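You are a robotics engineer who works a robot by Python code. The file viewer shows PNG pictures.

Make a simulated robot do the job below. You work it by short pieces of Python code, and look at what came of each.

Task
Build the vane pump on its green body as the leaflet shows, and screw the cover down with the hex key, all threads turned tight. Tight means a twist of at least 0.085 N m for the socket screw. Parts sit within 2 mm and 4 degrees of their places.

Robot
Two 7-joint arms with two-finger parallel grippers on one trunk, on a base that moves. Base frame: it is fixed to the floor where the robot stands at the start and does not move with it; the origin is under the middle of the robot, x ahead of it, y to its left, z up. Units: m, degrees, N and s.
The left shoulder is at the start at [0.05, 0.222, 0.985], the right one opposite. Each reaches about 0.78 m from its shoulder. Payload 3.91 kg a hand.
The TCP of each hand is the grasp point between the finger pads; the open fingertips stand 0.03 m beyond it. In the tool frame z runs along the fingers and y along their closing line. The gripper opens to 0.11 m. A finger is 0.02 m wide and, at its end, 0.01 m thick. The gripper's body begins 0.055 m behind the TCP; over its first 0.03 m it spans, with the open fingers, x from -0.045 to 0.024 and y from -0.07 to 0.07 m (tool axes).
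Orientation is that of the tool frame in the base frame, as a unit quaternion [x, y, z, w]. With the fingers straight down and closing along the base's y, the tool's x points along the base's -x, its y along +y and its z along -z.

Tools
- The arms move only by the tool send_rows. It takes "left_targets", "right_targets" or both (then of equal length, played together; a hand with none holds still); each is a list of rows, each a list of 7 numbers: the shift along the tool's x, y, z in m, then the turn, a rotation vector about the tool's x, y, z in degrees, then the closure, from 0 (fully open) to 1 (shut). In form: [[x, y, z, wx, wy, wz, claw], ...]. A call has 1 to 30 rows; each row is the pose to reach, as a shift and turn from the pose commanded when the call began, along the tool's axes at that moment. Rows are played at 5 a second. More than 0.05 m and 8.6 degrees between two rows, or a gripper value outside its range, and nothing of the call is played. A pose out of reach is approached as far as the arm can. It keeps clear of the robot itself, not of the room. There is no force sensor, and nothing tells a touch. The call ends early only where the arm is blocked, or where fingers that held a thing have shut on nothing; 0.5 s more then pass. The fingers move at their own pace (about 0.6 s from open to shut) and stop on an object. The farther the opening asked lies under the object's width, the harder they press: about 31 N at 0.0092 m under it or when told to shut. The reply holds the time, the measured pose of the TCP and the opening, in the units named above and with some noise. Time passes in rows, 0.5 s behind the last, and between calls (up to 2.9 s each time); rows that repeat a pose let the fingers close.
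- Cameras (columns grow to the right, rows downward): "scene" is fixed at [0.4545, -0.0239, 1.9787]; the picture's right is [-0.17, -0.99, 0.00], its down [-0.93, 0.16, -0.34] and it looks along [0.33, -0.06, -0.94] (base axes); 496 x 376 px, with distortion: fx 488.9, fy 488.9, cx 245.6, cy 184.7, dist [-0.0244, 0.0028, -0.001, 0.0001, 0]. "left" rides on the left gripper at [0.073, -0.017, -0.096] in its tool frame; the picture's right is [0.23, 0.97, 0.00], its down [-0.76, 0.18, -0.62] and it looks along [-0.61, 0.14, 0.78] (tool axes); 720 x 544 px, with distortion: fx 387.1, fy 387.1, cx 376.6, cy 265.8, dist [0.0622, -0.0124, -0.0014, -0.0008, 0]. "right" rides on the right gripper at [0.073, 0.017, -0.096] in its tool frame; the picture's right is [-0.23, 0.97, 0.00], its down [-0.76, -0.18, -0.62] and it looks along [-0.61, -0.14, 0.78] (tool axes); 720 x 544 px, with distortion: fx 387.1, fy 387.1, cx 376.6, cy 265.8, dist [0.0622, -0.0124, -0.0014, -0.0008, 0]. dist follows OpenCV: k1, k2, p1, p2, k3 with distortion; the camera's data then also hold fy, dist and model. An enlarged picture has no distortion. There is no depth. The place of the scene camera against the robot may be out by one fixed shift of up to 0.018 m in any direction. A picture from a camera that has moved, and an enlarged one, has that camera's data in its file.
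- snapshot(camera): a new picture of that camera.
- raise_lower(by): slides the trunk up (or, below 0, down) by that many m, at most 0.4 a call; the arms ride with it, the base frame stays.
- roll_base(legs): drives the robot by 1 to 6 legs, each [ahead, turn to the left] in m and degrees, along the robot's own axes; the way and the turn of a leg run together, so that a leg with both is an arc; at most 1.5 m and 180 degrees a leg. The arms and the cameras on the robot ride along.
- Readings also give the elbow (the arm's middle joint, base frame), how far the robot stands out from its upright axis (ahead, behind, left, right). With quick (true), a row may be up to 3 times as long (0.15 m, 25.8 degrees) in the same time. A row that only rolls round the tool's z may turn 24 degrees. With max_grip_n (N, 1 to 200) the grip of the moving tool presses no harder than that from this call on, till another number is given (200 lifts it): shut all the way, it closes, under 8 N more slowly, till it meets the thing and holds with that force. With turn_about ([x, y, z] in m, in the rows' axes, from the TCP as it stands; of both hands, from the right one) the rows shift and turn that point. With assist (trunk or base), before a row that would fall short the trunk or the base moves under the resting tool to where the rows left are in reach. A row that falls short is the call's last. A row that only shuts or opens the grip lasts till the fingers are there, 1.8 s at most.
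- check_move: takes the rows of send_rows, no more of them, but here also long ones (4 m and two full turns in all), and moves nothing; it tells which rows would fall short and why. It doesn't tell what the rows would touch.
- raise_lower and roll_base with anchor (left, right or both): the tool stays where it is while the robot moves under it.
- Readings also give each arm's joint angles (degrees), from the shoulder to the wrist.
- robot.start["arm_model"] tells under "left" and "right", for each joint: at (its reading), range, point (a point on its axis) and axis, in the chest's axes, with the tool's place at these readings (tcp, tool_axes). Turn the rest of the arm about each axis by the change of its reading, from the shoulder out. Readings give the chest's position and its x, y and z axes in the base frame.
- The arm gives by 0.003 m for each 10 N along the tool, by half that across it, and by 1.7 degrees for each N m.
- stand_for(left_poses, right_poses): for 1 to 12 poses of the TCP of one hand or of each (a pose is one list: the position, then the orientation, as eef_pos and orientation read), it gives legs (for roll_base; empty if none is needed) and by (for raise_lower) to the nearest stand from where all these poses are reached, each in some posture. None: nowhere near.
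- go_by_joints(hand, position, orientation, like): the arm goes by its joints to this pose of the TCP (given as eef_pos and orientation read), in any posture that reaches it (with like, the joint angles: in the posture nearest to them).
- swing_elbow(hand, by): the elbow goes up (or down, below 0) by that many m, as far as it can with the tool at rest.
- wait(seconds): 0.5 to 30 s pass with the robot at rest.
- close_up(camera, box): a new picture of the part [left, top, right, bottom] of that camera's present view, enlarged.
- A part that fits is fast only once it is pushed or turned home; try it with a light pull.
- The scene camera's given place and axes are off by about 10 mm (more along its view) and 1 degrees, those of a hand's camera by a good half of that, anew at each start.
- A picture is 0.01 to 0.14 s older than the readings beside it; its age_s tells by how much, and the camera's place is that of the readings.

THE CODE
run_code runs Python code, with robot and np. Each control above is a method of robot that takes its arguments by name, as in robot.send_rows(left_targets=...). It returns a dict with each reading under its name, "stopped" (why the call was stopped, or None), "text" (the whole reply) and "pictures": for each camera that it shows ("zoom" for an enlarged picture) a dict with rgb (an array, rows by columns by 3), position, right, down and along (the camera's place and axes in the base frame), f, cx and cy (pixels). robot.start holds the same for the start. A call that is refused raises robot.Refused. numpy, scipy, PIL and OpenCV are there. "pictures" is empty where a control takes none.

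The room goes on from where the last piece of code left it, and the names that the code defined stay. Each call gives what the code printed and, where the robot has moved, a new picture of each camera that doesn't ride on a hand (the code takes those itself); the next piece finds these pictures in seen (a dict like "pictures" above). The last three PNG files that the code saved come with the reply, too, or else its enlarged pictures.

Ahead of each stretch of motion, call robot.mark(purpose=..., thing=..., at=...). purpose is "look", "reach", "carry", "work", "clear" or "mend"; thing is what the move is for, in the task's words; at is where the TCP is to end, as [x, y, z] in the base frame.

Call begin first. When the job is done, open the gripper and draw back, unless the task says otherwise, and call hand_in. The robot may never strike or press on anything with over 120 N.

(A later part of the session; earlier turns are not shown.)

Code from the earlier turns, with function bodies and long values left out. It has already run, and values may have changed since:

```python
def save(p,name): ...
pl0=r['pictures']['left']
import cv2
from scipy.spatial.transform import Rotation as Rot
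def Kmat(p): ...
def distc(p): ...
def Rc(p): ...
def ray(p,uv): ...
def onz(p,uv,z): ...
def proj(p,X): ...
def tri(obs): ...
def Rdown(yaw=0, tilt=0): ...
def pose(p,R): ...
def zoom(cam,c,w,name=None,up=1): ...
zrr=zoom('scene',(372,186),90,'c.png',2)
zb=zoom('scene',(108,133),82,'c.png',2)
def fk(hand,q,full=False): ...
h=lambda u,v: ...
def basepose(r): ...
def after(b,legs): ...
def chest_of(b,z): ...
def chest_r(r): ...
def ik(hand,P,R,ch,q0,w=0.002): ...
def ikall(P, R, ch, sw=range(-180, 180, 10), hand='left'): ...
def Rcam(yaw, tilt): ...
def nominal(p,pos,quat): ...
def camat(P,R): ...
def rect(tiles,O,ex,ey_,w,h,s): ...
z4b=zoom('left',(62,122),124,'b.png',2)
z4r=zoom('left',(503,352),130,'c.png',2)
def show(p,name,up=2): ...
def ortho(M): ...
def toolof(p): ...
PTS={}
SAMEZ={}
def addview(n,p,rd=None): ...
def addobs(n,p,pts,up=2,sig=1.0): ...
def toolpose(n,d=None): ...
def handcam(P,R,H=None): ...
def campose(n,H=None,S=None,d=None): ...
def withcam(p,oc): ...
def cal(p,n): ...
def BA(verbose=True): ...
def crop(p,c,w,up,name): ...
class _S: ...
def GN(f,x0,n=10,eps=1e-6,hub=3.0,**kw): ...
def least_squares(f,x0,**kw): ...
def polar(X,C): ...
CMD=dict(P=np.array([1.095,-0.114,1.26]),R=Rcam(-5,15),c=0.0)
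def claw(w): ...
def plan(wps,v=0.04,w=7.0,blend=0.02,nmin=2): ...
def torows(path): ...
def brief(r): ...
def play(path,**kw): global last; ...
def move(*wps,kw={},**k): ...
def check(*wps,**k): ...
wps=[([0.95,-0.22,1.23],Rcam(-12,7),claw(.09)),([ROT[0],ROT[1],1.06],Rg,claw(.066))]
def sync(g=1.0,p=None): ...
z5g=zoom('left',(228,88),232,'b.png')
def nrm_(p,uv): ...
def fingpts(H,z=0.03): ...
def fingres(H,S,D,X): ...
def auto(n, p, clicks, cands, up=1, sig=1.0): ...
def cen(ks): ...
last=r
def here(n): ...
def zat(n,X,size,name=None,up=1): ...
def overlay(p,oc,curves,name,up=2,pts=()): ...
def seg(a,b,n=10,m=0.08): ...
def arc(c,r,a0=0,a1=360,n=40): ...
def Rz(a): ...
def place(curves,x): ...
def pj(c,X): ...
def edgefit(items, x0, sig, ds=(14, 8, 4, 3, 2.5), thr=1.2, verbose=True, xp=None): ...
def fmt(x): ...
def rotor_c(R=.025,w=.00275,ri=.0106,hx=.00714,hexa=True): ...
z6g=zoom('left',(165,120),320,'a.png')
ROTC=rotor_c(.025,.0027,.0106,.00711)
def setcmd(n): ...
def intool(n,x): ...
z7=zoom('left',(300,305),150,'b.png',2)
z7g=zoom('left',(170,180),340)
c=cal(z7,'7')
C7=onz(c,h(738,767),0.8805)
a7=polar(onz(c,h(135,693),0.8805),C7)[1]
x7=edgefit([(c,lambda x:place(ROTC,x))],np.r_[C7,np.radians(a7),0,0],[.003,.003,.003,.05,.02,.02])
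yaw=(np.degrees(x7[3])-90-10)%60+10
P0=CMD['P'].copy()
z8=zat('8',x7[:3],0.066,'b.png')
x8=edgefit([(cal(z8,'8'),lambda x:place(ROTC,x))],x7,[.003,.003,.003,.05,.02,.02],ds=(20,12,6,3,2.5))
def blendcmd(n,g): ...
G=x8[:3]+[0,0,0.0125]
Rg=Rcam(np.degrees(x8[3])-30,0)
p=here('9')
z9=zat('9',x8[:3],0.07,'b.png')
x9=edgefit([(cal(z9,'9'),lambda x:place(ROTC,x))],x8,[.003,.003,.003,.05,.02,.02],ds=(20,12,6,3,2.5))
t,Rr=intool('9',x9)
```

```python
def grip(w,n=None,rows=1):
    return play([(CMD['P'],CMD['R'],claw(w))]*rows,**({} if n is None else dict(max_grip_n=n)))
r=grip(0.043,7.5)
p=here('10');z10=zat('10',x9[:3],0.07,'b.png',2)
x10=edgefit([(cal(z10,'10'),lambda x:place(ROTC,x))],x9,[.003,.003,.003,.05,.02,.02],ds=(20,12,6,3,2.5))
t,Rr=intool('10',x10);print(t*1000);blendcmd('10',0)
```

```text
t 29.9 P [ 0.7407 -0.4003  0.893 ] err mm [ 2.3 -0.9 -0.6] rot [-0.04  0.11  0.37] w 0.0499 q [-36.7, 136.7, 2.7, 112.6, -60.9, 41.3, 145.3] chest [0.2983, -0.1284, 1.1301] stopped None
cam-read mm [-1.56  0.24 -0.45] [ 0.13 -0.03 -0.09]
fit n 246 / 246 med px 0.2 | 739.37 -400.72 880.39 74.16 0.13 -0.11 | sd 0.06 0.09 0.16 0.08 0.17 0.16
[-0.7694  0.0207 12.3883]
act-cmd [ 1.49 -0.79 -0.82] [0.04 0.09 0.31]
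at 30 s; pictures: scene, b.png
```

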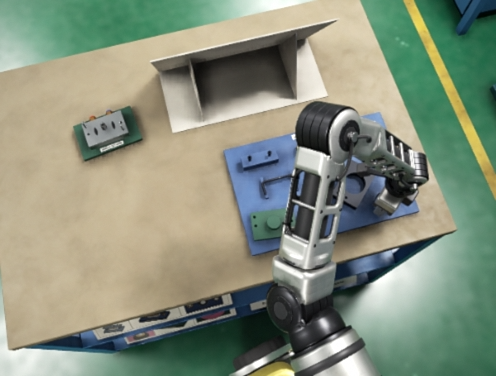

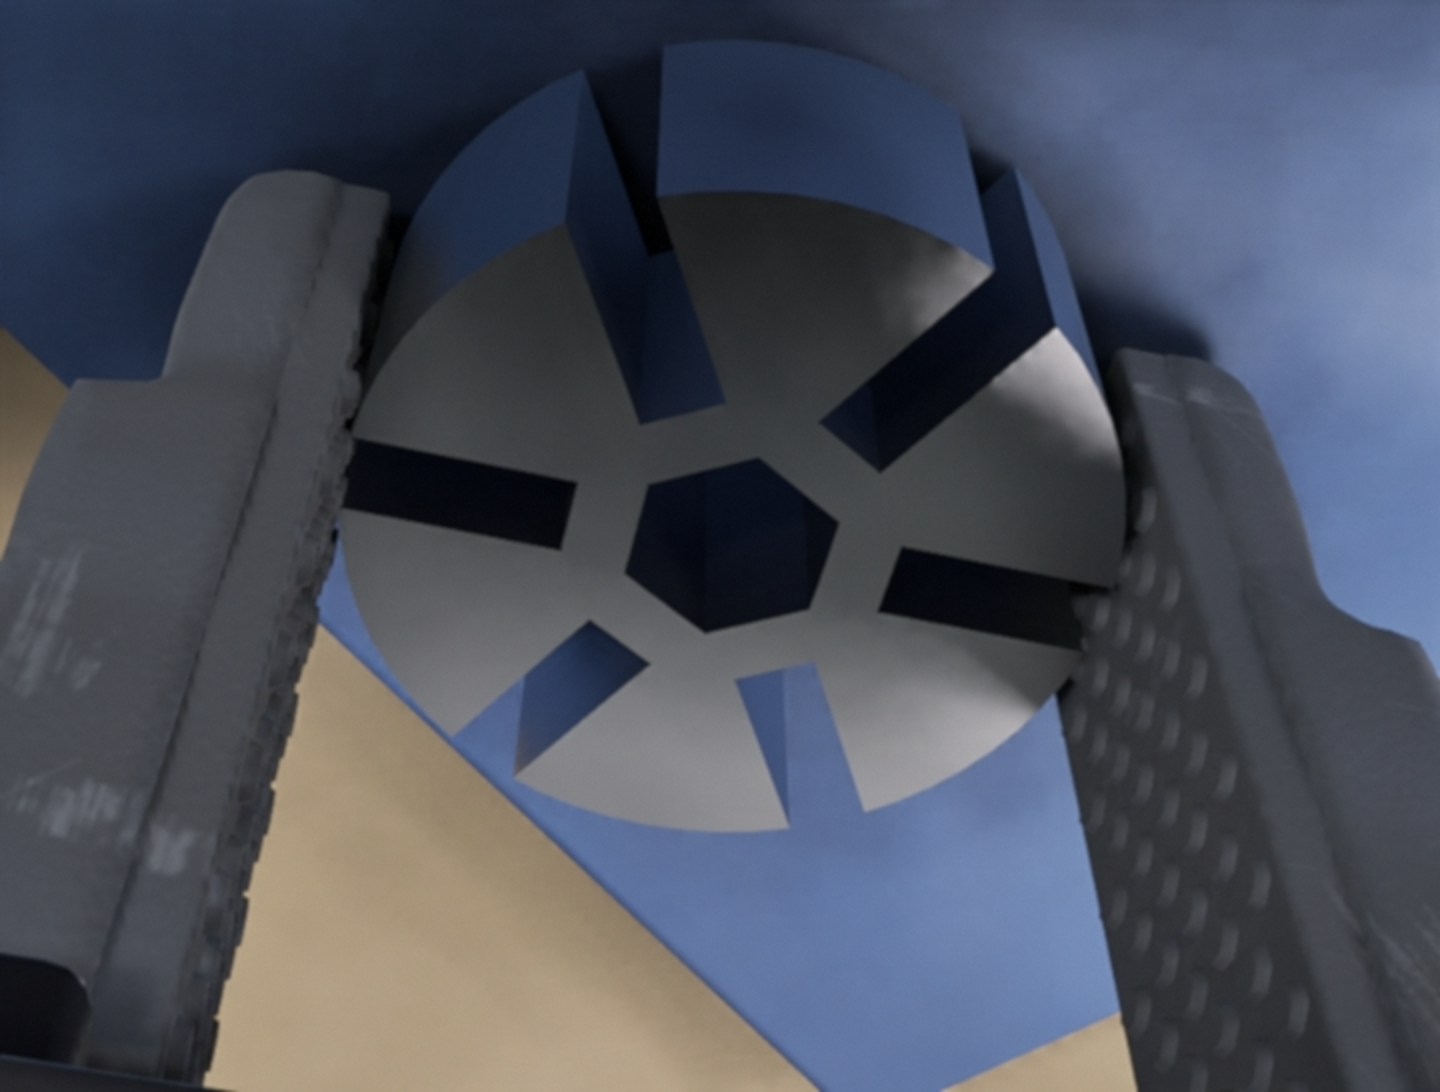

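```python
robot.mark(purpose='carry',thing='rotor',at=[1.061,0.242,0.916])
blendcmd('10',0.7);P0=CMD['P'].copy()
path=[(CMD['P'],CMD['R'],CMD['c'])]+plan([(P0+[0,0,.06],CMD['R']),([0.80,-0.27,1.0],Rcam(25,0))],v=.035)
r=play(path,max_grip_n=14)
def drive(legs):
    global last
    c0,C0=chest_r(last);r=robot.roll_base(legs=legs);last=r;c1,C1=chest_r(r);D=Rot.from_matrix(C1@C0.T)
    CMD['P']=c1+D.apply(CMD['P']-c0);CMD['R']=D*CMD['R'];brief(r);print(basepose(r),r['stopped']);return r
assert r['left_gripper_width']>0.047
r=drive([[0,-36]])
zb2=zoom('scene',(230,330),200,'a.png',2)
```

```text
act-cmd [ 1.49 -0.79 -0.82] [0.04 0.09 0.31]
t 32.3 P [ 0.8011 -0.2718  1.0008] err mm [ 1.1 -1.8  0.8] rot [ 0.1   0.61 -0.04] w 0.0494 q [17.7, 130.3, -33.6, 121.1, -59.3, 63.6, 105.0] chest [0.2984, -0.1283, 1.13] stopped None
t 34.5 P [ 0.6294 -0.533   1.0008] err mm [ 0.7 -1.3  0.9] rot [ 0.25  0.32 -0.41] w 0.0494 q [17.5, 130.2, -33.4, 121.0, -59.4, 63.7, 104.6] chest [0.2985, -0.1285, 1.13] stopped None
[   0.2985   -0.1285 -109.4388] None
at 34 s; pictures: scene, a.png
```

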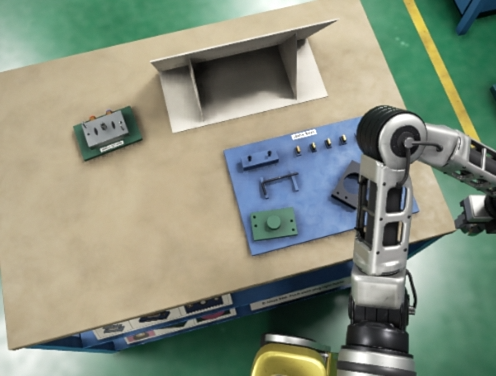

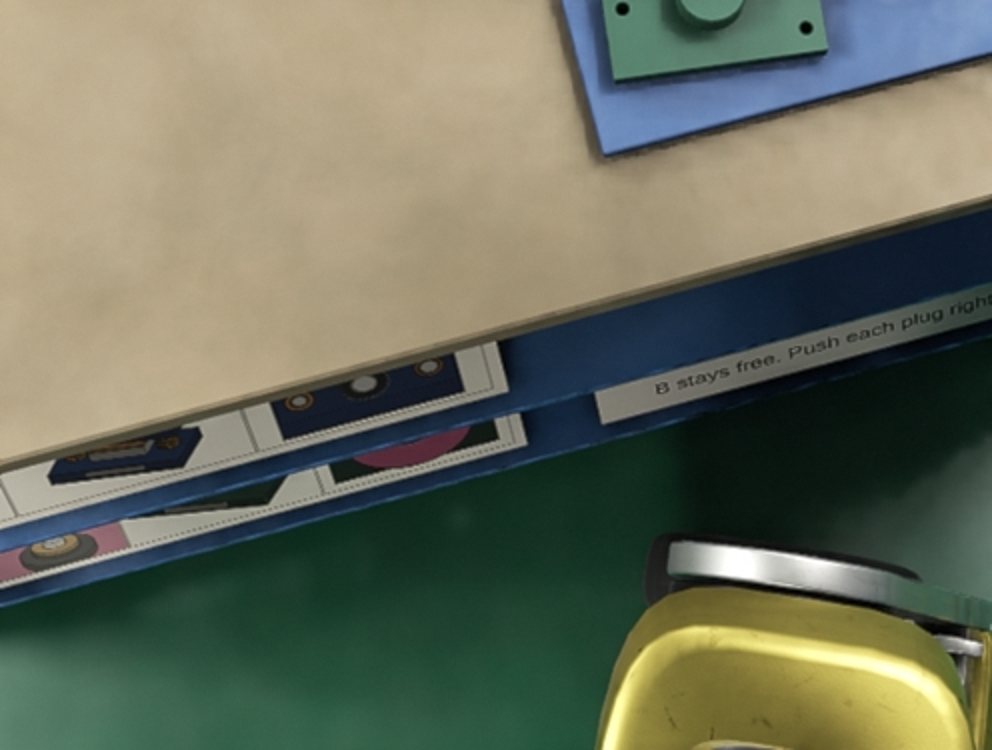

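```python
r=drive([[-0.135,0],[-0.04,23.5]])
assert r['stopped'] is None
sync(0.8)
wps=[([0.90,0.12,1.01],Rcam(15,0)),([1.061,0.242,0.985],Rcam(11.6,0))]
t=check(*wps,blend=.05);print(t)
if t.startswith('every'):
    r=move(*wps,blend=.05)
    p=here('11');save(p,'a.png')
    z11=zat('11',PTS['sh']-[0,0,.03],0.11,'b.png',2)
```

```text
t 38.4 P [ 0.648  -0.476   1.0011] err mm [-0.1 -1.9  0.9] rot [ 0.25  0.32 -0.32] w 0.0494 q [17.5, 130.2, -33.3, 121.0, -59.4, 63.7, 104.7] chest [0.3185, -0.0703, 1.1303] stopped stopped in leg 1: the robot was blocked (the scanner: something stands in the base's way); the commanded pose is now the measured one
[   0.3185   -0.0703 -109.5293] stopped in leg 1: the robot was blocked (the scanner: something stands in the base's way); the commanded pose is now the measured one
Traceback (most recent call last):
  File "code33", line 3, in <module>
    assert r['stopped'] is None
           ^^^^^^^^^^^^^^^^^^^^
AssertionError
at 38 s; pictures: scene
```

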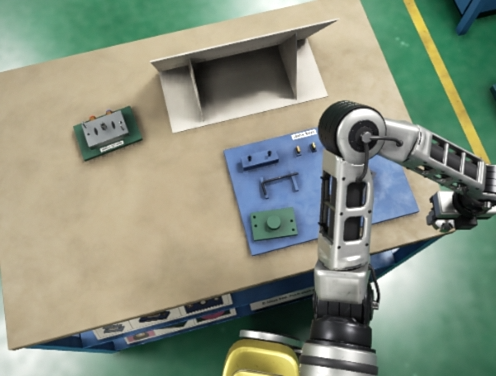

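```python
sync(1.0)
def shoulder(r=None): c,C=chest_r(r or last);return c+C@np.array([.05,.2222,0])
S=shoulder();print(S)
for d in (0.55,0.565,0.575,0.58,0.585):
    print(d,check((S+[d*np.cos(-.3),d*np.sin(-.3),-0.2],Rcam(-17,0)))[:300])
r=drive([[0,24]])
```

```text
[ 0.5112 -0.1917  1.1303]
0.55 every row is in reach
0.565 every row is in reach
0.575 every row is in reach
0.58 every row is in reach
0.585 every row is in reach
t 40.1 P [ 0.7821 -0.3113  1.0006] err mm [ 0.3  0.8 -0.6] rot [ 0.08 -0.02 -0.18] w 0.0494 q [17.5, 130.2, -33.4, 121.0, -59.3, 63.7, 104.6] chest [0.3184, -0.0703, 1.1303] stopped None
[  0.3184  -0.0703 -86.1699] None
at 40 s; pictures: scene
```

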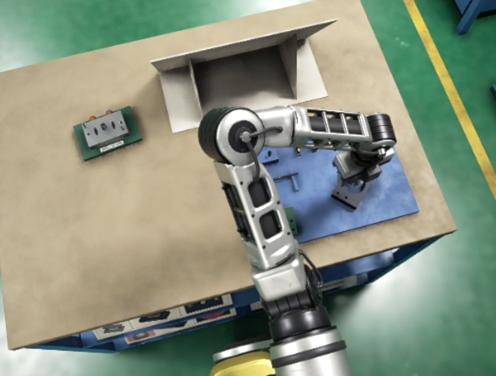

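```python
r=drive([[-0.205,0]])
assert r['stopped'] is None
sync(0.8)
wps=[([0.92,0.17,1.01],Rcam(12,0)),([1.061,0.242,0.985],Rcam(11.6,0))]
t=check(*wps,blend=.04);print(t)
if t.startswith('every'):
    r=move(*wps,blend=.04)
    p=here('11');save(p,'a.png')
    z11=zat('11',PTS['sh']-[0,0,.03],0.11,'b.png',2)
```

```text
t 42.0 P [ 0.7695 -0.1043  1.0014] err mm [ 1.1 -2.9 -0.2] rot [-0.15  0.06 -0.17] w 0.0494 q [17.6, 130.2, -33.4, 121.0, -59.3, 63.7, 104.6] chest [0.3051, 0.1405, 1.1307] stopped None
[  0.3051   0.1405 -86.1756] None
every row is in reach
t 45.8 P [1.0586 0.2413 0.9854] err mm [-2.4 -0.7  0.4] rot [0.23 0.02 0.33] w 0.0494 q [70.9, 126.3, -87.3, 50.5, -73.3, 87.3, 22.1] chest [0.3051, 0.141, 1.1303] stopped None
cam-read mm [-2.26 -1.09  0.35] [-0.1  -0.18  0.01]
at 46 s; pictures: scene, a.png, b.png
```

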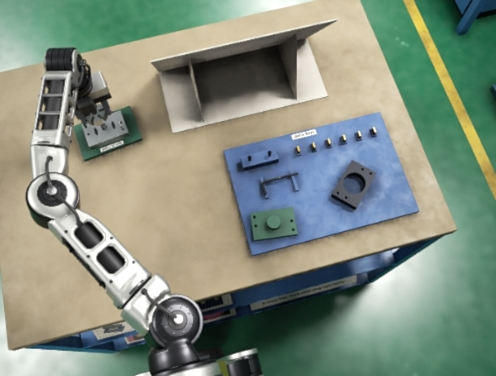

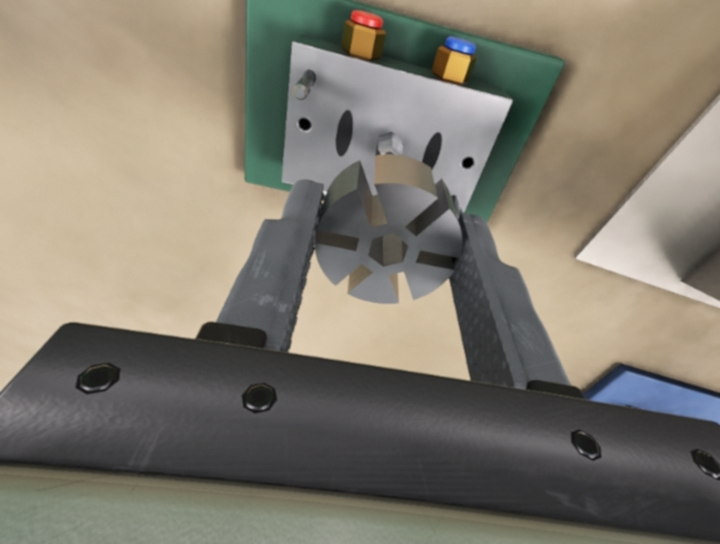

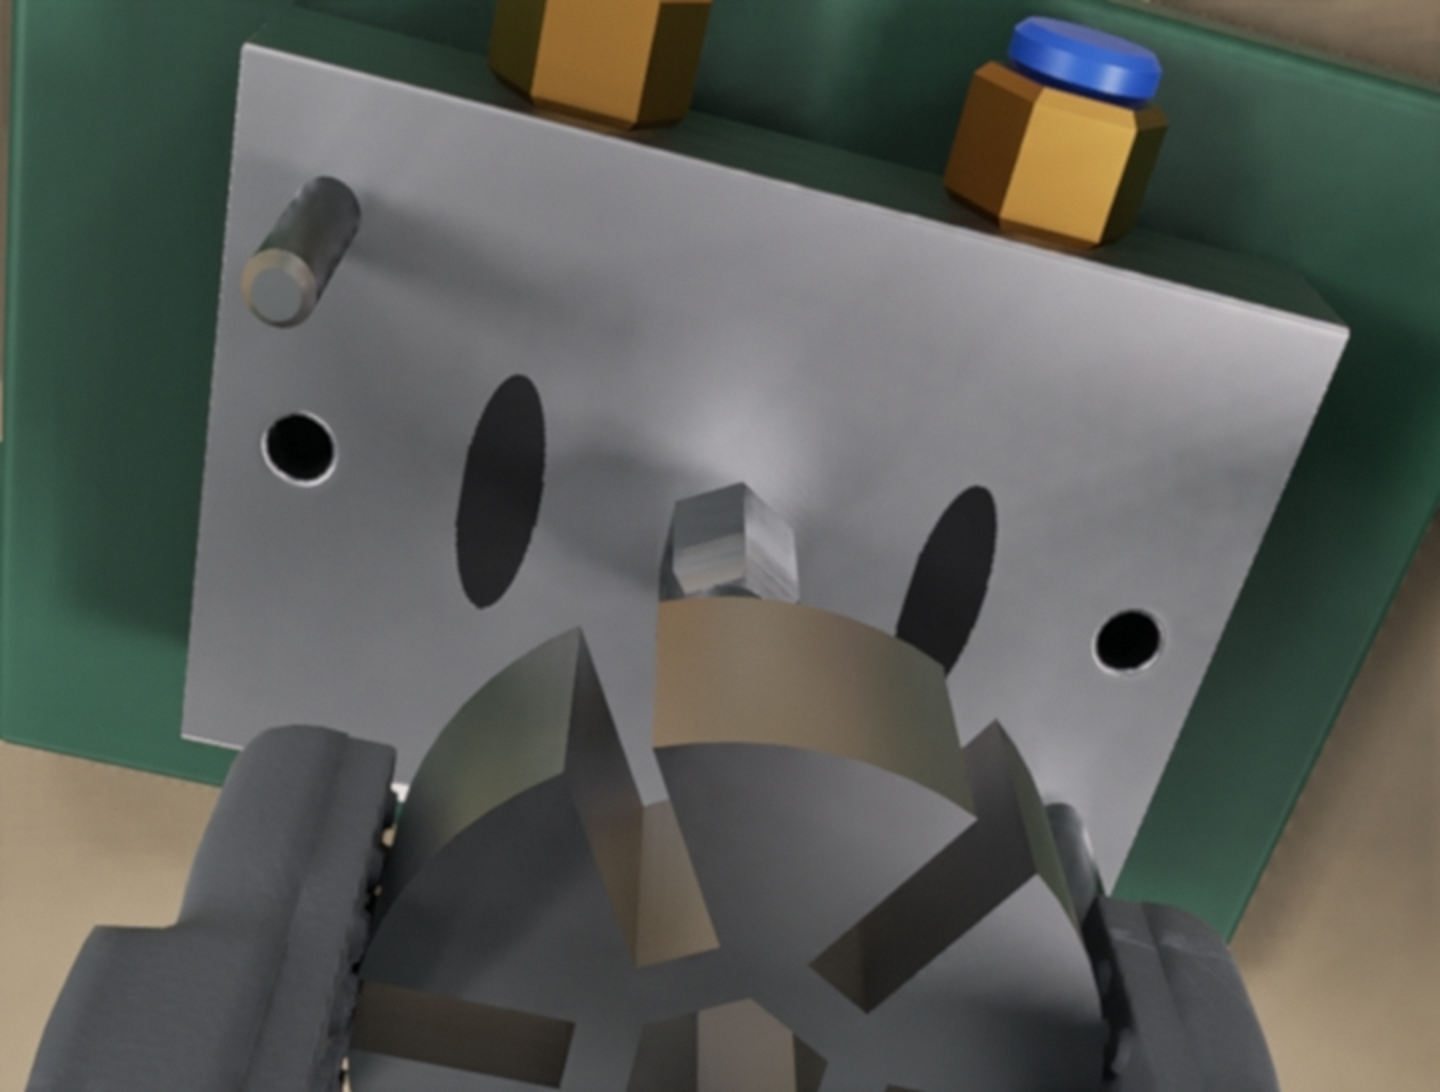

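```python
def ell(c,a,b,n=30):
    t=np.linspace(0,2*np.pi,n);return np.array(c,float)+np.c_[a*np.cos(t),b*np.sin(t),0*t]
def rectc(a,b,z=0,n=20): return [seg([a,b,z],[a,-b,z],n,.03),seg([a,-b,z],[-a,-b,z],n,.03),seg([-a,-b,z],[-a,b,z],n,.03),seg([-a,b,z],[a,b,z],n,.03)]
def body_c(W=.034,L=.052,rh=.003,py=.023,pa=.012,pb=.0045,pz=.0003):
    return rectc(W,L)+[arc([0,.043,0],rh,n=24),arc([0,-.043,0],rh,n=24),ell([0,py,pz],pa,pb),ell([0,-py,pz],pa,pb)]
def ring_c(W=.034,L=.052,rb=.0275,bx=0,by=0,rs=.0034,rd=.0033,dx=.022):
    return rectc(W,L)+[arc([bx,by,0],rb,n=70),arc([0,.043,0],rs,n=20),arc([0,-.043,0],rs,n=20),arc([dx,.043,0],rd,n=20),arc([-dx,-.043,0],rd,n=20)]
RC=cen(['h1','h2','h3','h4']);d=PTS['h4']-PTS['h1'];ry=np.arctan2(d[1],d[0])-np.pi/2;print(RC,np.degrees(ry))
for n,z in (('5',z5g),('6',z6g),('4',z4r),('S',zrr)):
    xg=edgefit([(cal(z,n),lambda x:place(ring_c(*x[6:]),x))],np.r_[RC,ry,0,0,.034,.052,.028,0,0,.0034,.0033,.022],[.003,.003,.003,.05,.005,.005]+[.001]*8,ds=(8,6,3,2))
B0=np.r_[cen(['s1','s2']),np.radians(11.6),0,0];XB={}
def pm(z,polys):
    m=np.ones(z['rgb'].shape[:2],np.uint8)
    for pl in polys: cv2.fillPoly(m,[(np.array(pl)/2).astype(np.int32)],0)
    return m
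m11=pm(z11,[[(0,1092),(230,720),(420,730),(580,615),(760,585),(960,660),(1010,715),(1120,870),(1440,1092)]]);m4=pm(z4b,[[(610,1092),(790,810),(1400,0),(1440,0),(1440,1092)]])
B11=B0.copy();c=cal(z11,'11');B11[:3]=(onz(c,h(300,448),B0[2])+onz(c,h(1128,641),B0[2]))/2
for n,z,m,b in (('11',z11,m11,B11),('4',z4b,m4,B0),('S',zb,None,B0)):
    XB[n]=edgefit([(cal(z,n),lambda x:place(body_c(*x[6:]),x),m)],np.r_[b,.034,.052,.003,.023,.012,.0045,.0003],[.003,.003,.003,.05,.003,.003]+[.001]*7,ds=(10,6,3,2))
overlay(z11,campose('11'),[place(body_c(*XB['11'][6:]),XB['11']),place([arc([0,0,0],.0067,n=7),arc([0,0,.018],.0067,n=7),arc([.022,.043,0],.003),arc([.022,.043,.027],.003)],XB['11'])],'a.png');
z11r=zoom('left',(388,238),200)
def rotor_in(n,z,t0=(-.0008,0,.0124)):
    P,R=toolpose(n);M=R.as_matrix();x0=np.r_[P+M@np.array(t0),np.arctan2(M[1,0],M[0,0])+np.pi/6,0,0]
    return edgefit([(cal(z,n),lambda x:place(ROTC,x))],x0,[.003,.003,.003,.05,.03,.03],ds=(10,6,3,2.5))
xo=rotor_in('11',z11r);print(intool('11',xo)[0]*1000)
```

```text
[ 0.7966 -0.3377  0.8798] 47.144570924817465
fit n 194 / 230 med px 0.11 | 796.52 -337.56 879.78 47.16 0.01 -0.02 33.97 51.96 27.34 0.76 0.63 3.22 3.12 22.02 | sd 0.10 0.23 0.62 0.07 0.22 0.25 0.09 0.09 0.09 0.14 0.10 0.05 0.05 0.10
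fit n 192 / 230 med px 0.15 | 796.56 -337.00 880.18 47.10 0.02 0.00 33.98 51.99 28.01 -1.53 -0.02 3.22 3.11 22.01 | sd 0.12 0.28 0.52 0.08 0.18 0.22 0.11 0.09 0.15 0.20 0.13 0.05 0.05 0.10
fit n 210 / 230 med px 0.16 | 796.71 -337.45 880.11 47.13 0.13 -0.14 34.08 51.95 27.25 -0.07 -0.25 3.12 3.00 22.06 | sd 0.57 0.40 0.81 0.16 0.25 0.22 0.17 0.12 0.12 0.18 0.14 0.08 0.08 0.17
fit n 228 / 230 med px 0.09 | 796.63 -337.68 879.71 47.18 -0.03 -0.05 34.05 52.08 27.17 -0.18 0.10 2.96 2.86 22.02 | sd 0.71 0.64 2.23 0.13 0.25 0.26 0.12 0.16 0.16 0.23 0.23 0.11 0.11 0.18
fit n 157 / 188 med px 0.12 | 1059.93 241.16 884.12 11.69 -0.02 -0.02 33.98 52.10 3.10 23.05 11.82 3.93 0.17 | sd 0.11 0.06 0.31 0.07 0.15 0.16 0.09 0.10 0.05 0.07 0.10 0.07 0.28
fit n 144 / 188 med px 0.26 | 1060.92 242.04 884.03 11.55 0.03 0.01 33.85 52.05 3.19 23.01 11.87 3.95 0.45 | sd 0.20 0.82 1.18 0.07 0.16 0.16 0.11 0.13 0.05 0.06 0.09 0.07 0.11
fit n 188 / 188 med px 0.09 | 1060.36 242.58 884.01 11.63 0.02 0.00 34.18 52.15 2.87 23.04 11.71 3.93 0.57 | sd 1.16 0.50 2.08 0.15 0.16 0.17 0.15 0.14 0.10 0.11 0.19 0.13 0.30
fit n 244 / 246 med px 0.43 | 1056.84 240.59 973.19 41.76 0.17 -0.24 | sd 0.07 0.04 0.12 0.08 0.13 0.14
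[-0.6778  0.0613 12.379 ]
at 46 s; pictures: a.png
```

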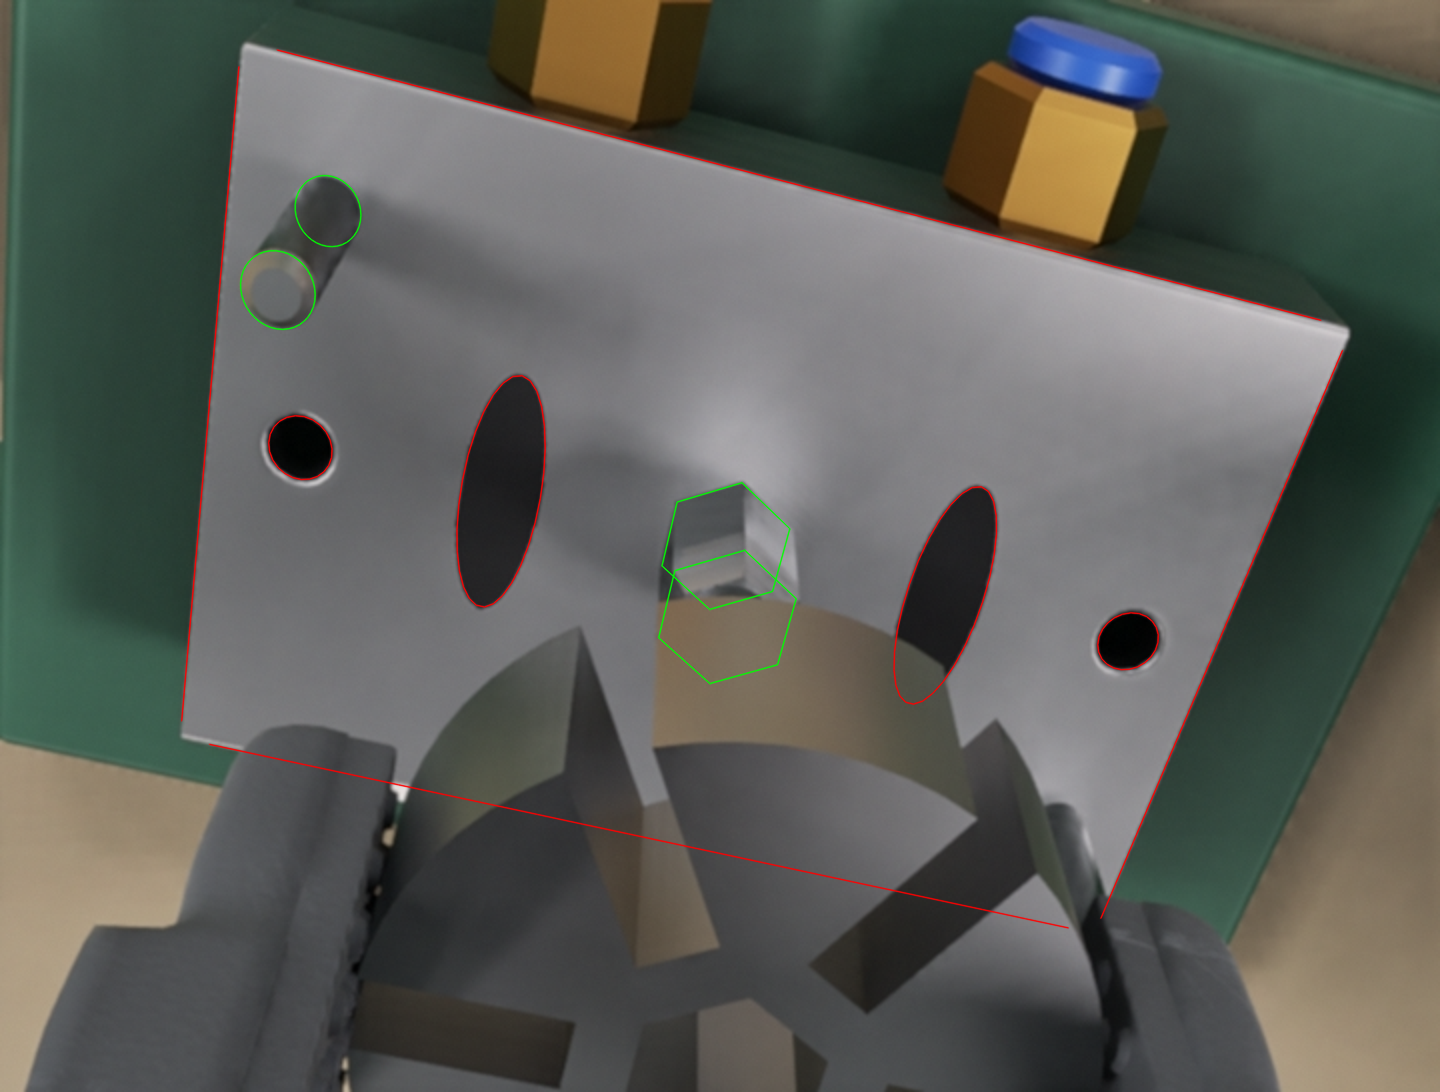

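```python
BODYC=body_c(.034,.05205,.0031,.02303,.01182,.00393,.0003)
def box(x0,x1,y0,y1,z0,z1): return np.array([[x,y,z] for x in (x0,x1) for y in (y0,y1) for z in (z0,z1)])
def occl(n,z,hulls=(),dil=7,w=None):
    c=cal(z,n);P,R=toolpose(n);w=(last['left_gripper_width'] if w is None else w)/2;m=np.ones(z['rgb'].shape[:2],np.uint8);H=list(hulls)
    for s in (-1,1):
        H+=[P+R.apply(b) for b in (box(-.0102,.0102,s*w,s*(w+.0105),.005,.03),box(-.0125,.0125,s*w,s*(w+.016),-.05,.010),box(-.02,.02,s*(w-.002),s*(w+.022),-.056,-.035))]
    for X in H: cv2.fillConvexPoly(m,cv2.convexHull(pj(c,X).round().astype(np.int32)),0)
    e=np.array([nrm_(pl0,uv)[:2] for uv in [(0,312),(70,320),(360,362),(719,420),(719,543),(0,543)]])*z['f']+[z['cx'],z['cy']];cv2.fillPoly(m,[e.astype(np.int32)],0)
    return cv2.erode(m,np.ones((2*dil+1,2*dil+1),np.uint8))
BODY=XB['11'][:6].copy()
cnt=[11]
def newview():
    cnt[0]+=1;n=str(cnt[0]);here(n);return n
def meas_rotor():
    global BODY
    n=newview();zr=zoom('left',(388,238),200);xo=rotor_in(n,zr)
    hull=place([np.r_[arc([0,0,0],.025),arc([0,0,-.022],.025)]],xo)
    z=zat(n,BODY[:3],0.115);m=occl(n,z,hull)
    xb=edgefit([(cal(z,n),lambda x:place(BODYC,x),m)],BODY,[.003,.003,.003,.05,.003,.003],ds=(14,8,4,2.5,2))
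    overlay(z,campose(n),[place(BODYC,xb),place(ROTC,xo)],'a.png')
    print('in tool',intool(n,xo)[0]*1000,'rotor-body',fmt(xo-xb));blendcmd(n,0);return n,xo,xb
def correct(xo,xb,dz,dyaw=0,g=1.0,depth=0.0,gr=1.0):
    # pose command that brings the held part's frame over the target's; depth: the point below its top that is to match
    Ro=Rot.from_rotvec([xo[4],xo[5],0])*Rot.from_rotvec([0,0,xo[3]]);Rb=Rot.from_rotvec([xb[4],xb[5],0])*Rot.from_rotvec([0,0,xb[3]+np.radians(dyaw)])
    D=Rot.from_rotvec((Rb*Ro.inv()).as_rotvec()*gr);Q=xo[:3]+Ro.apply([0,0,-depth]);Pt=toolpose(str(cnt[0]))[0]
    Qn=Pt+D.apply(Q-Pt);T=xb[:3]+Rb.apply([0,0,dz-depth]);e=T-Qn;e[:2]*=g
    return CMD['P']+e,D*CMD['R']
P,R=correct(xo,BODY,0.0218+0.034,30,depth=.02)
r=move((P+[0,0,.012],R),(P,R),v=.015,blend=.005)
n,xo,xb=meas_rotor()
```

```text
t 47.1 P [1.0631 0.2439 0.9544] err mm [-1.   1.3  2.7] rot [ 0.42 -0.2   0.41] w 0.0494 q [74.8, 124.8, -93.2, 49.1, -73.2, 83.9, 21.2] chest [0.3052, 0.141, 1.1303] stopped None
cam-read mm [-2.49 -0.76 -0.91] [-0.13 -0.15 -0.14]
fit n 243 / 246 med px 0.39 | 1061.23 243.36 941.58 41.66 0.16 -0.24 | sd 0.07 0.04 0.12 0.08 0.13 0.14
fit n 120 / 188 med px 0.13 | 1060.62 241.72 884.05 11.60 -0.03 -0.04 | sd 0.07 0.05 0.16 0.09 0.15 0.16
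in tool [-0.6703  0.0552 12.3664] rotor-body 0.61 1.64 57.52 30.06 0.19 -0.21
act-cmd [-2.27  0.9   2.22] [ 0.34 -0.29  0.32]
at 47 s; pictures: scene, a.png
```

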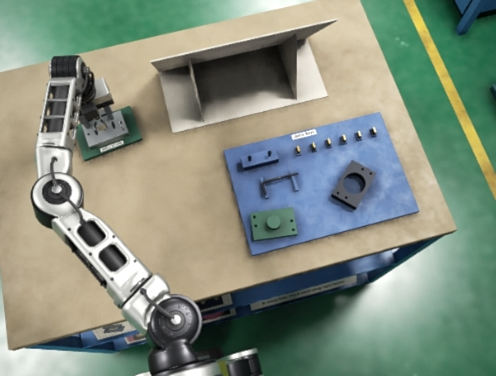

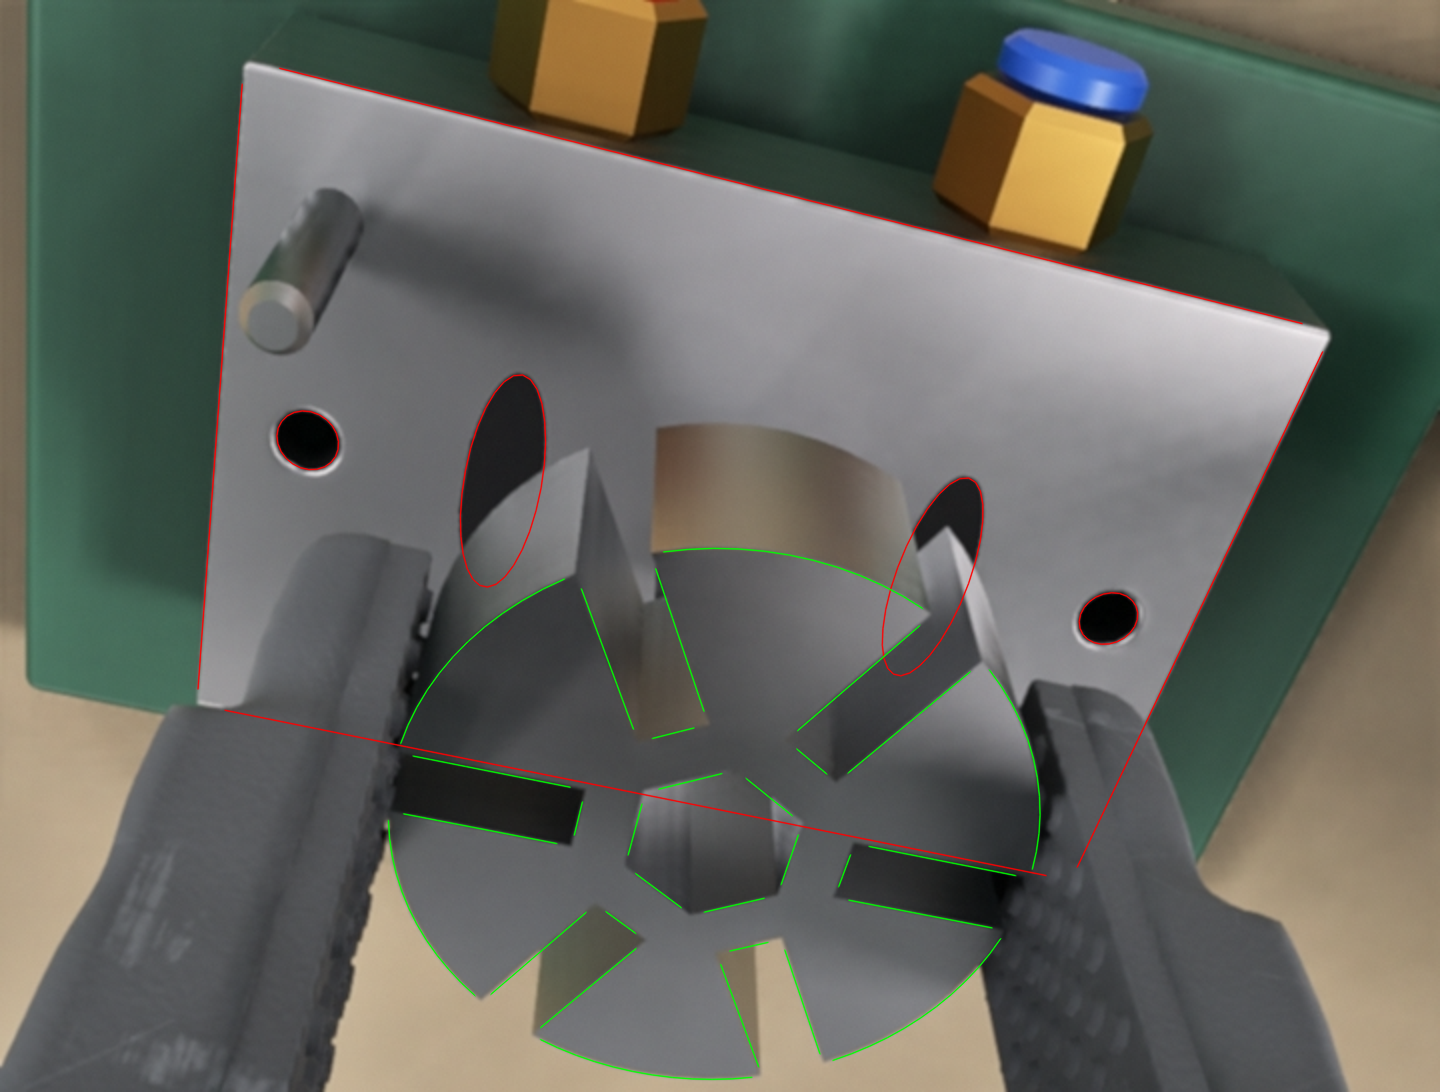

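```python
P,R=correct(xo,xb,0.0218+0.023,30,depth=.02,gr=.5)
r=move((P+[0,0,.009],R),(P,R),v=.008,blend=.002)
n,xo,xb=meas_rotor()
```

```text
t 48.2 P [1.0639 0.2425 0.9407] err mm [0.4 1.5 1.7] rot [ 0.02 -0.01  0.1 ] w 0.0494 q [76.6, 123.9, -95.6, 48.0, -72.8, 83.0, 20.3] chest [0.3051, 0.141, 1.1303] stopped None
cam-read mm [-1.99  0.28  1.17] [ 0.06  0.06 -0.09]
fit n 239 / 246 med px 0.3 | 1062.18 242.41 928.94 41.41 -0.27 0.12 | sd 0.08 0.04 0.12 0.08 0.13 0.13
fit n 94 / 188 med px 0.12 | 1060.91 241.76 883.81 11.58 -0.04 -0.03 | sd 0.07 0.05 0.16 0.10 0.16 0.16
in tool [-0.6674  0.0444 12.3539] rotor-body 1.27 0.65 45.12 29.84 -0.24 0.15
act-cmd [-0.58  1.65  2.29] [0.05 0.02 0.04]
at 48 s; pictures: scene, a.png
```

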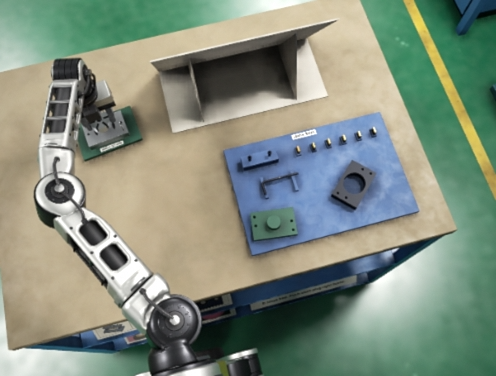

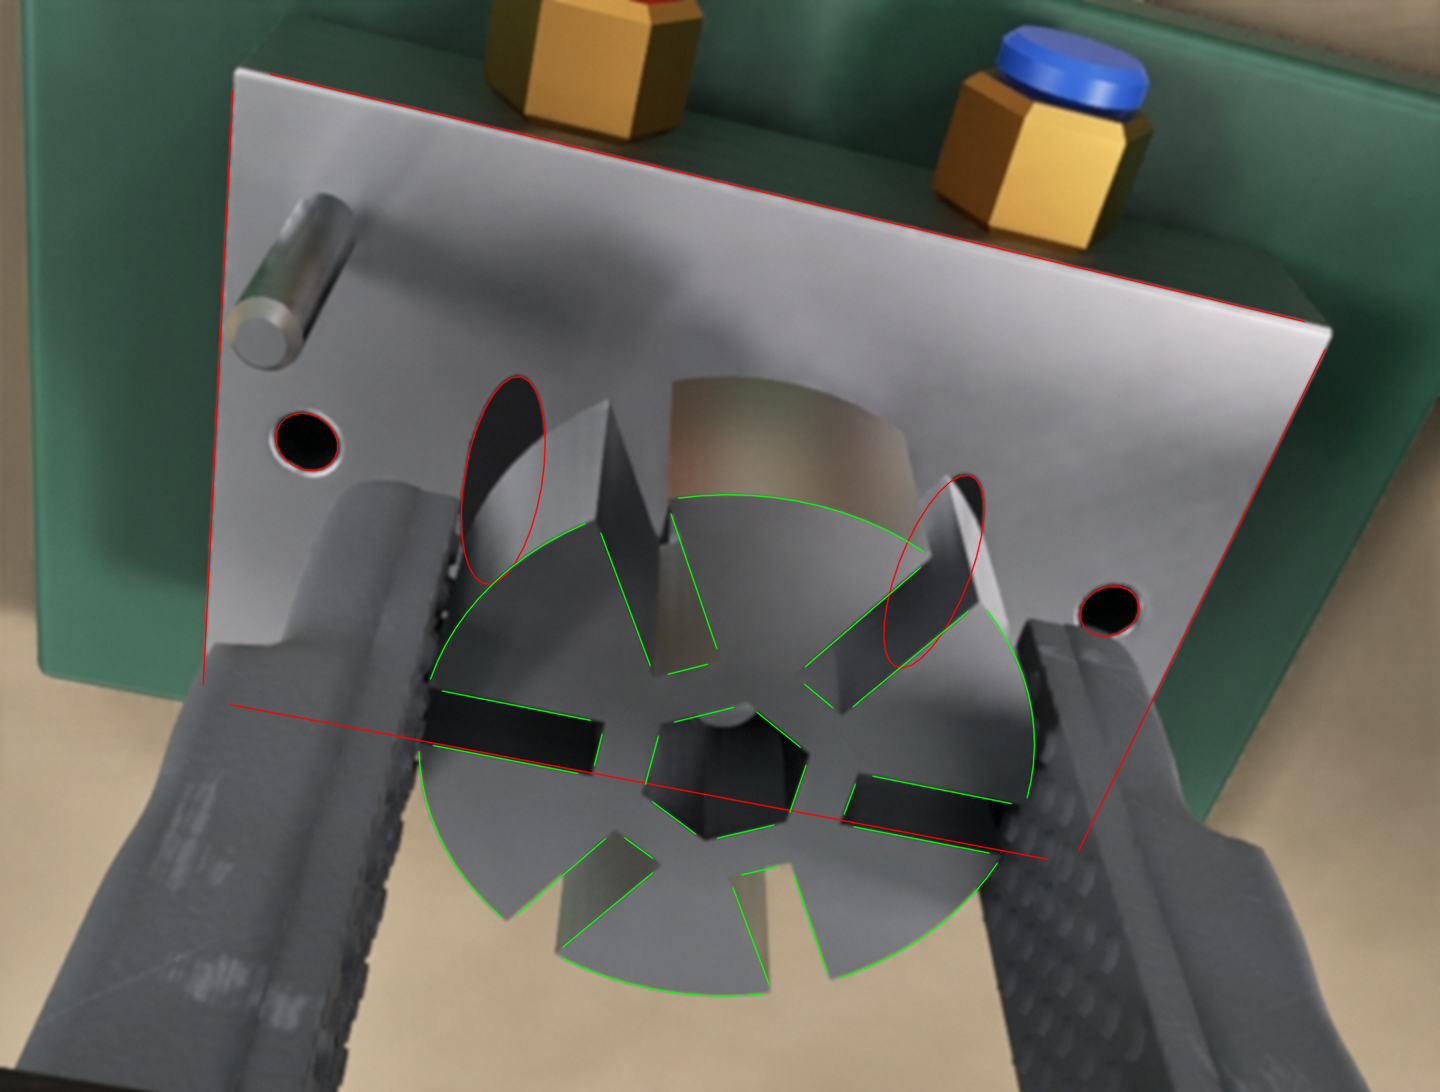

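```python
P,R=correct(xo,xb,0.0218+0.015,30,depth=.02,gr=0)
r=move((P+[0,0,.006],R),(P,R),v=.005,blend=.001)
n,xo,xb=meas_rotor()
```

```text
t 49.3 P [1.0627 0.2422 0.9323] err mm [0.5 1.8 1.6] rot [0.01 0.1  0.1 ] w 0.0494 q [77.8, 123.9, -97.5, 48.4, -72.7, 81.9, 20.4] chest [0.3051, 0.1408, 1.1303] stopped None
cam-read mm [-1.65 -0.31  0.42] [ 0.01  0.04 -0.09]
fit n 241 / 246 med px 0.31 | 1061.13 241.80 920.15 41.38 -0.29 0.25 | sd 0.07 0.04 0.11 0.08 0.13 0.13
fit n 79 / 188 med px 0.12 | 1060.88 241.45 884.70 11.63 -0.02 -0.01 | sd 0.08 0.05 0.16 0.10 0.16 0.16
in tool [-0.6698  0.0485 12.3609] rotor-body 0.25 0.36 35.45 29.75 -0.26 0.27
act-cmd [-0.37  1.6   1.83] [0.02 0.13 0.04]
at 49 s; pictures: scene, a.png
```

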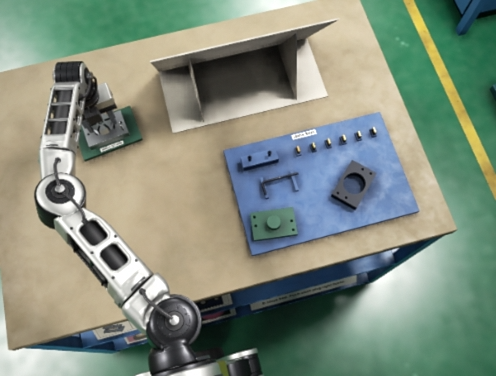

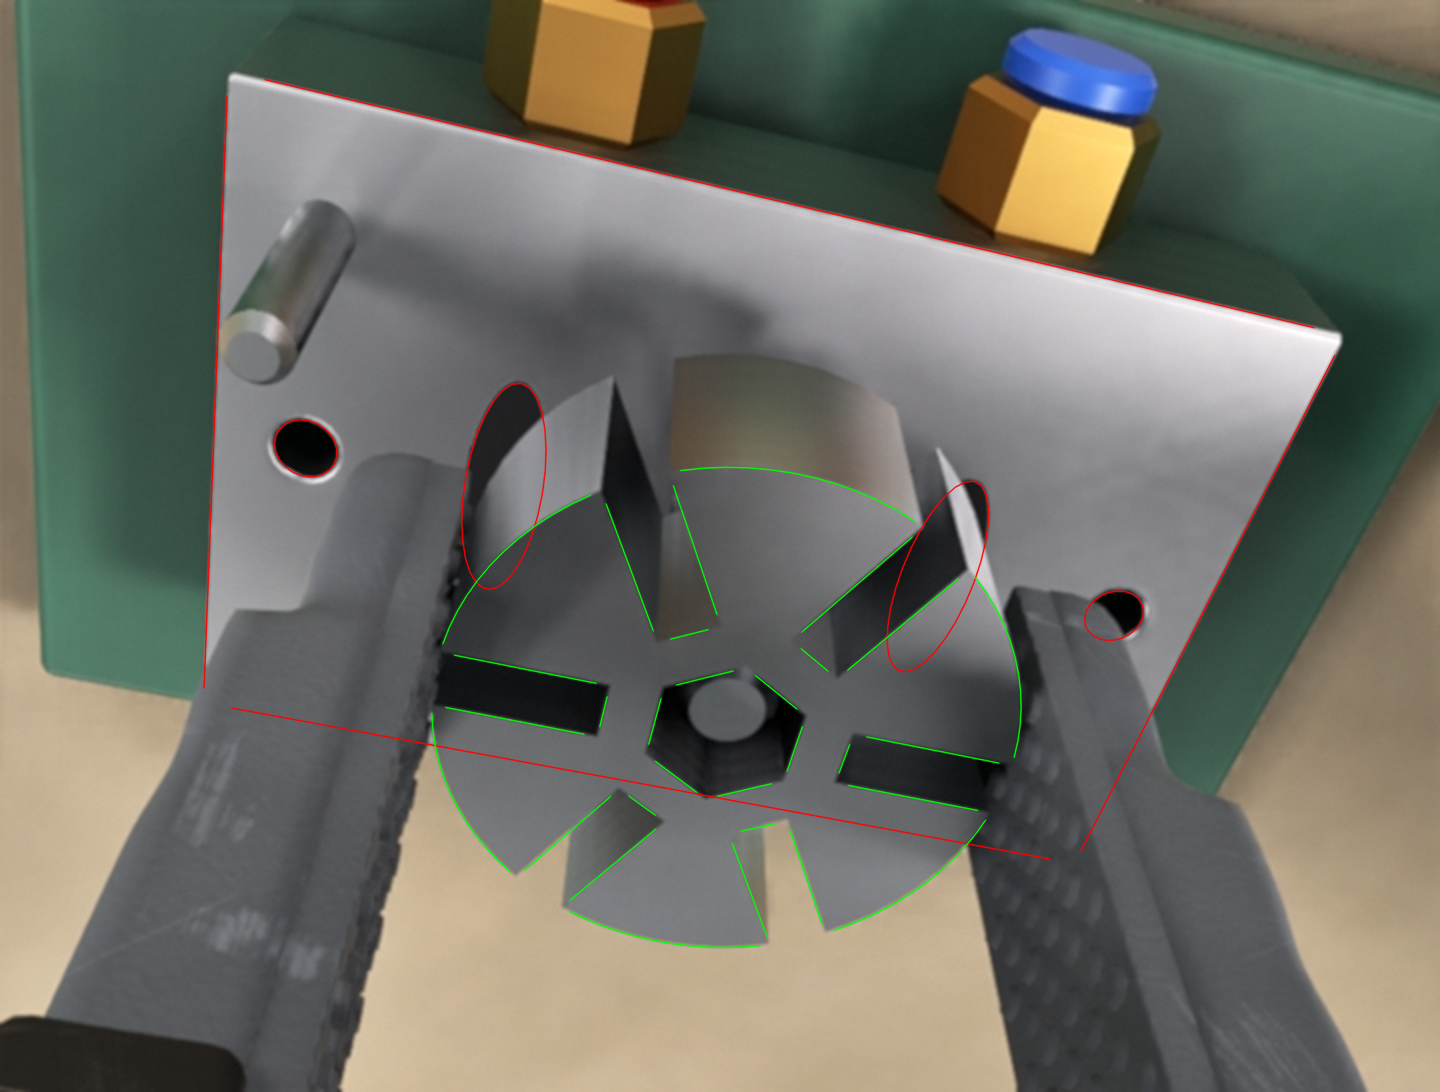

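```python
P,R=correct(xo,xb,0.0218-0.001,30,depth=.02,gr=0)
r=move((P,R),v=.007)
n,xo,xb=meas_rotor()
```

```text
t 50.5 P [1.0632 0.2415 0.9191] err mm [1.1 1.3 3.1] rot [ 0.13 -0.   -0.02] w 0.0494 q [79.5, 123.5, -100.2, 48.4, -72.7, 80.2, 20.5] chest [0.3048, 0.1409, 1.1303] stopped None
cam-read mm [-1.63 -0.19 -0.73] [-0.08 -0.04  0.05]
fit n 231 / 246 med px 0.24 | 1061.66 241.18 906.40 41.34 -0.19 0.01 | sd 0.08 0.04 0.12 0.08 0.13 0.13
fit n 59 / 188 med px 0.08 | 1061.54 240.89 884.29 11.53 -0.01 -0.02 | sd 0.08 0.07 0.16 0.11 0.16 0.15
in tool [-0.6803  0.0465 12.3442] rotor-body 0.12 0.29 22.10 29.81 -0.18 0.03
act-cmd [0.3  1.22 2.71] [ 0.09 -0.03  0.01]
at 51 s; pictures: scene, a.png
```

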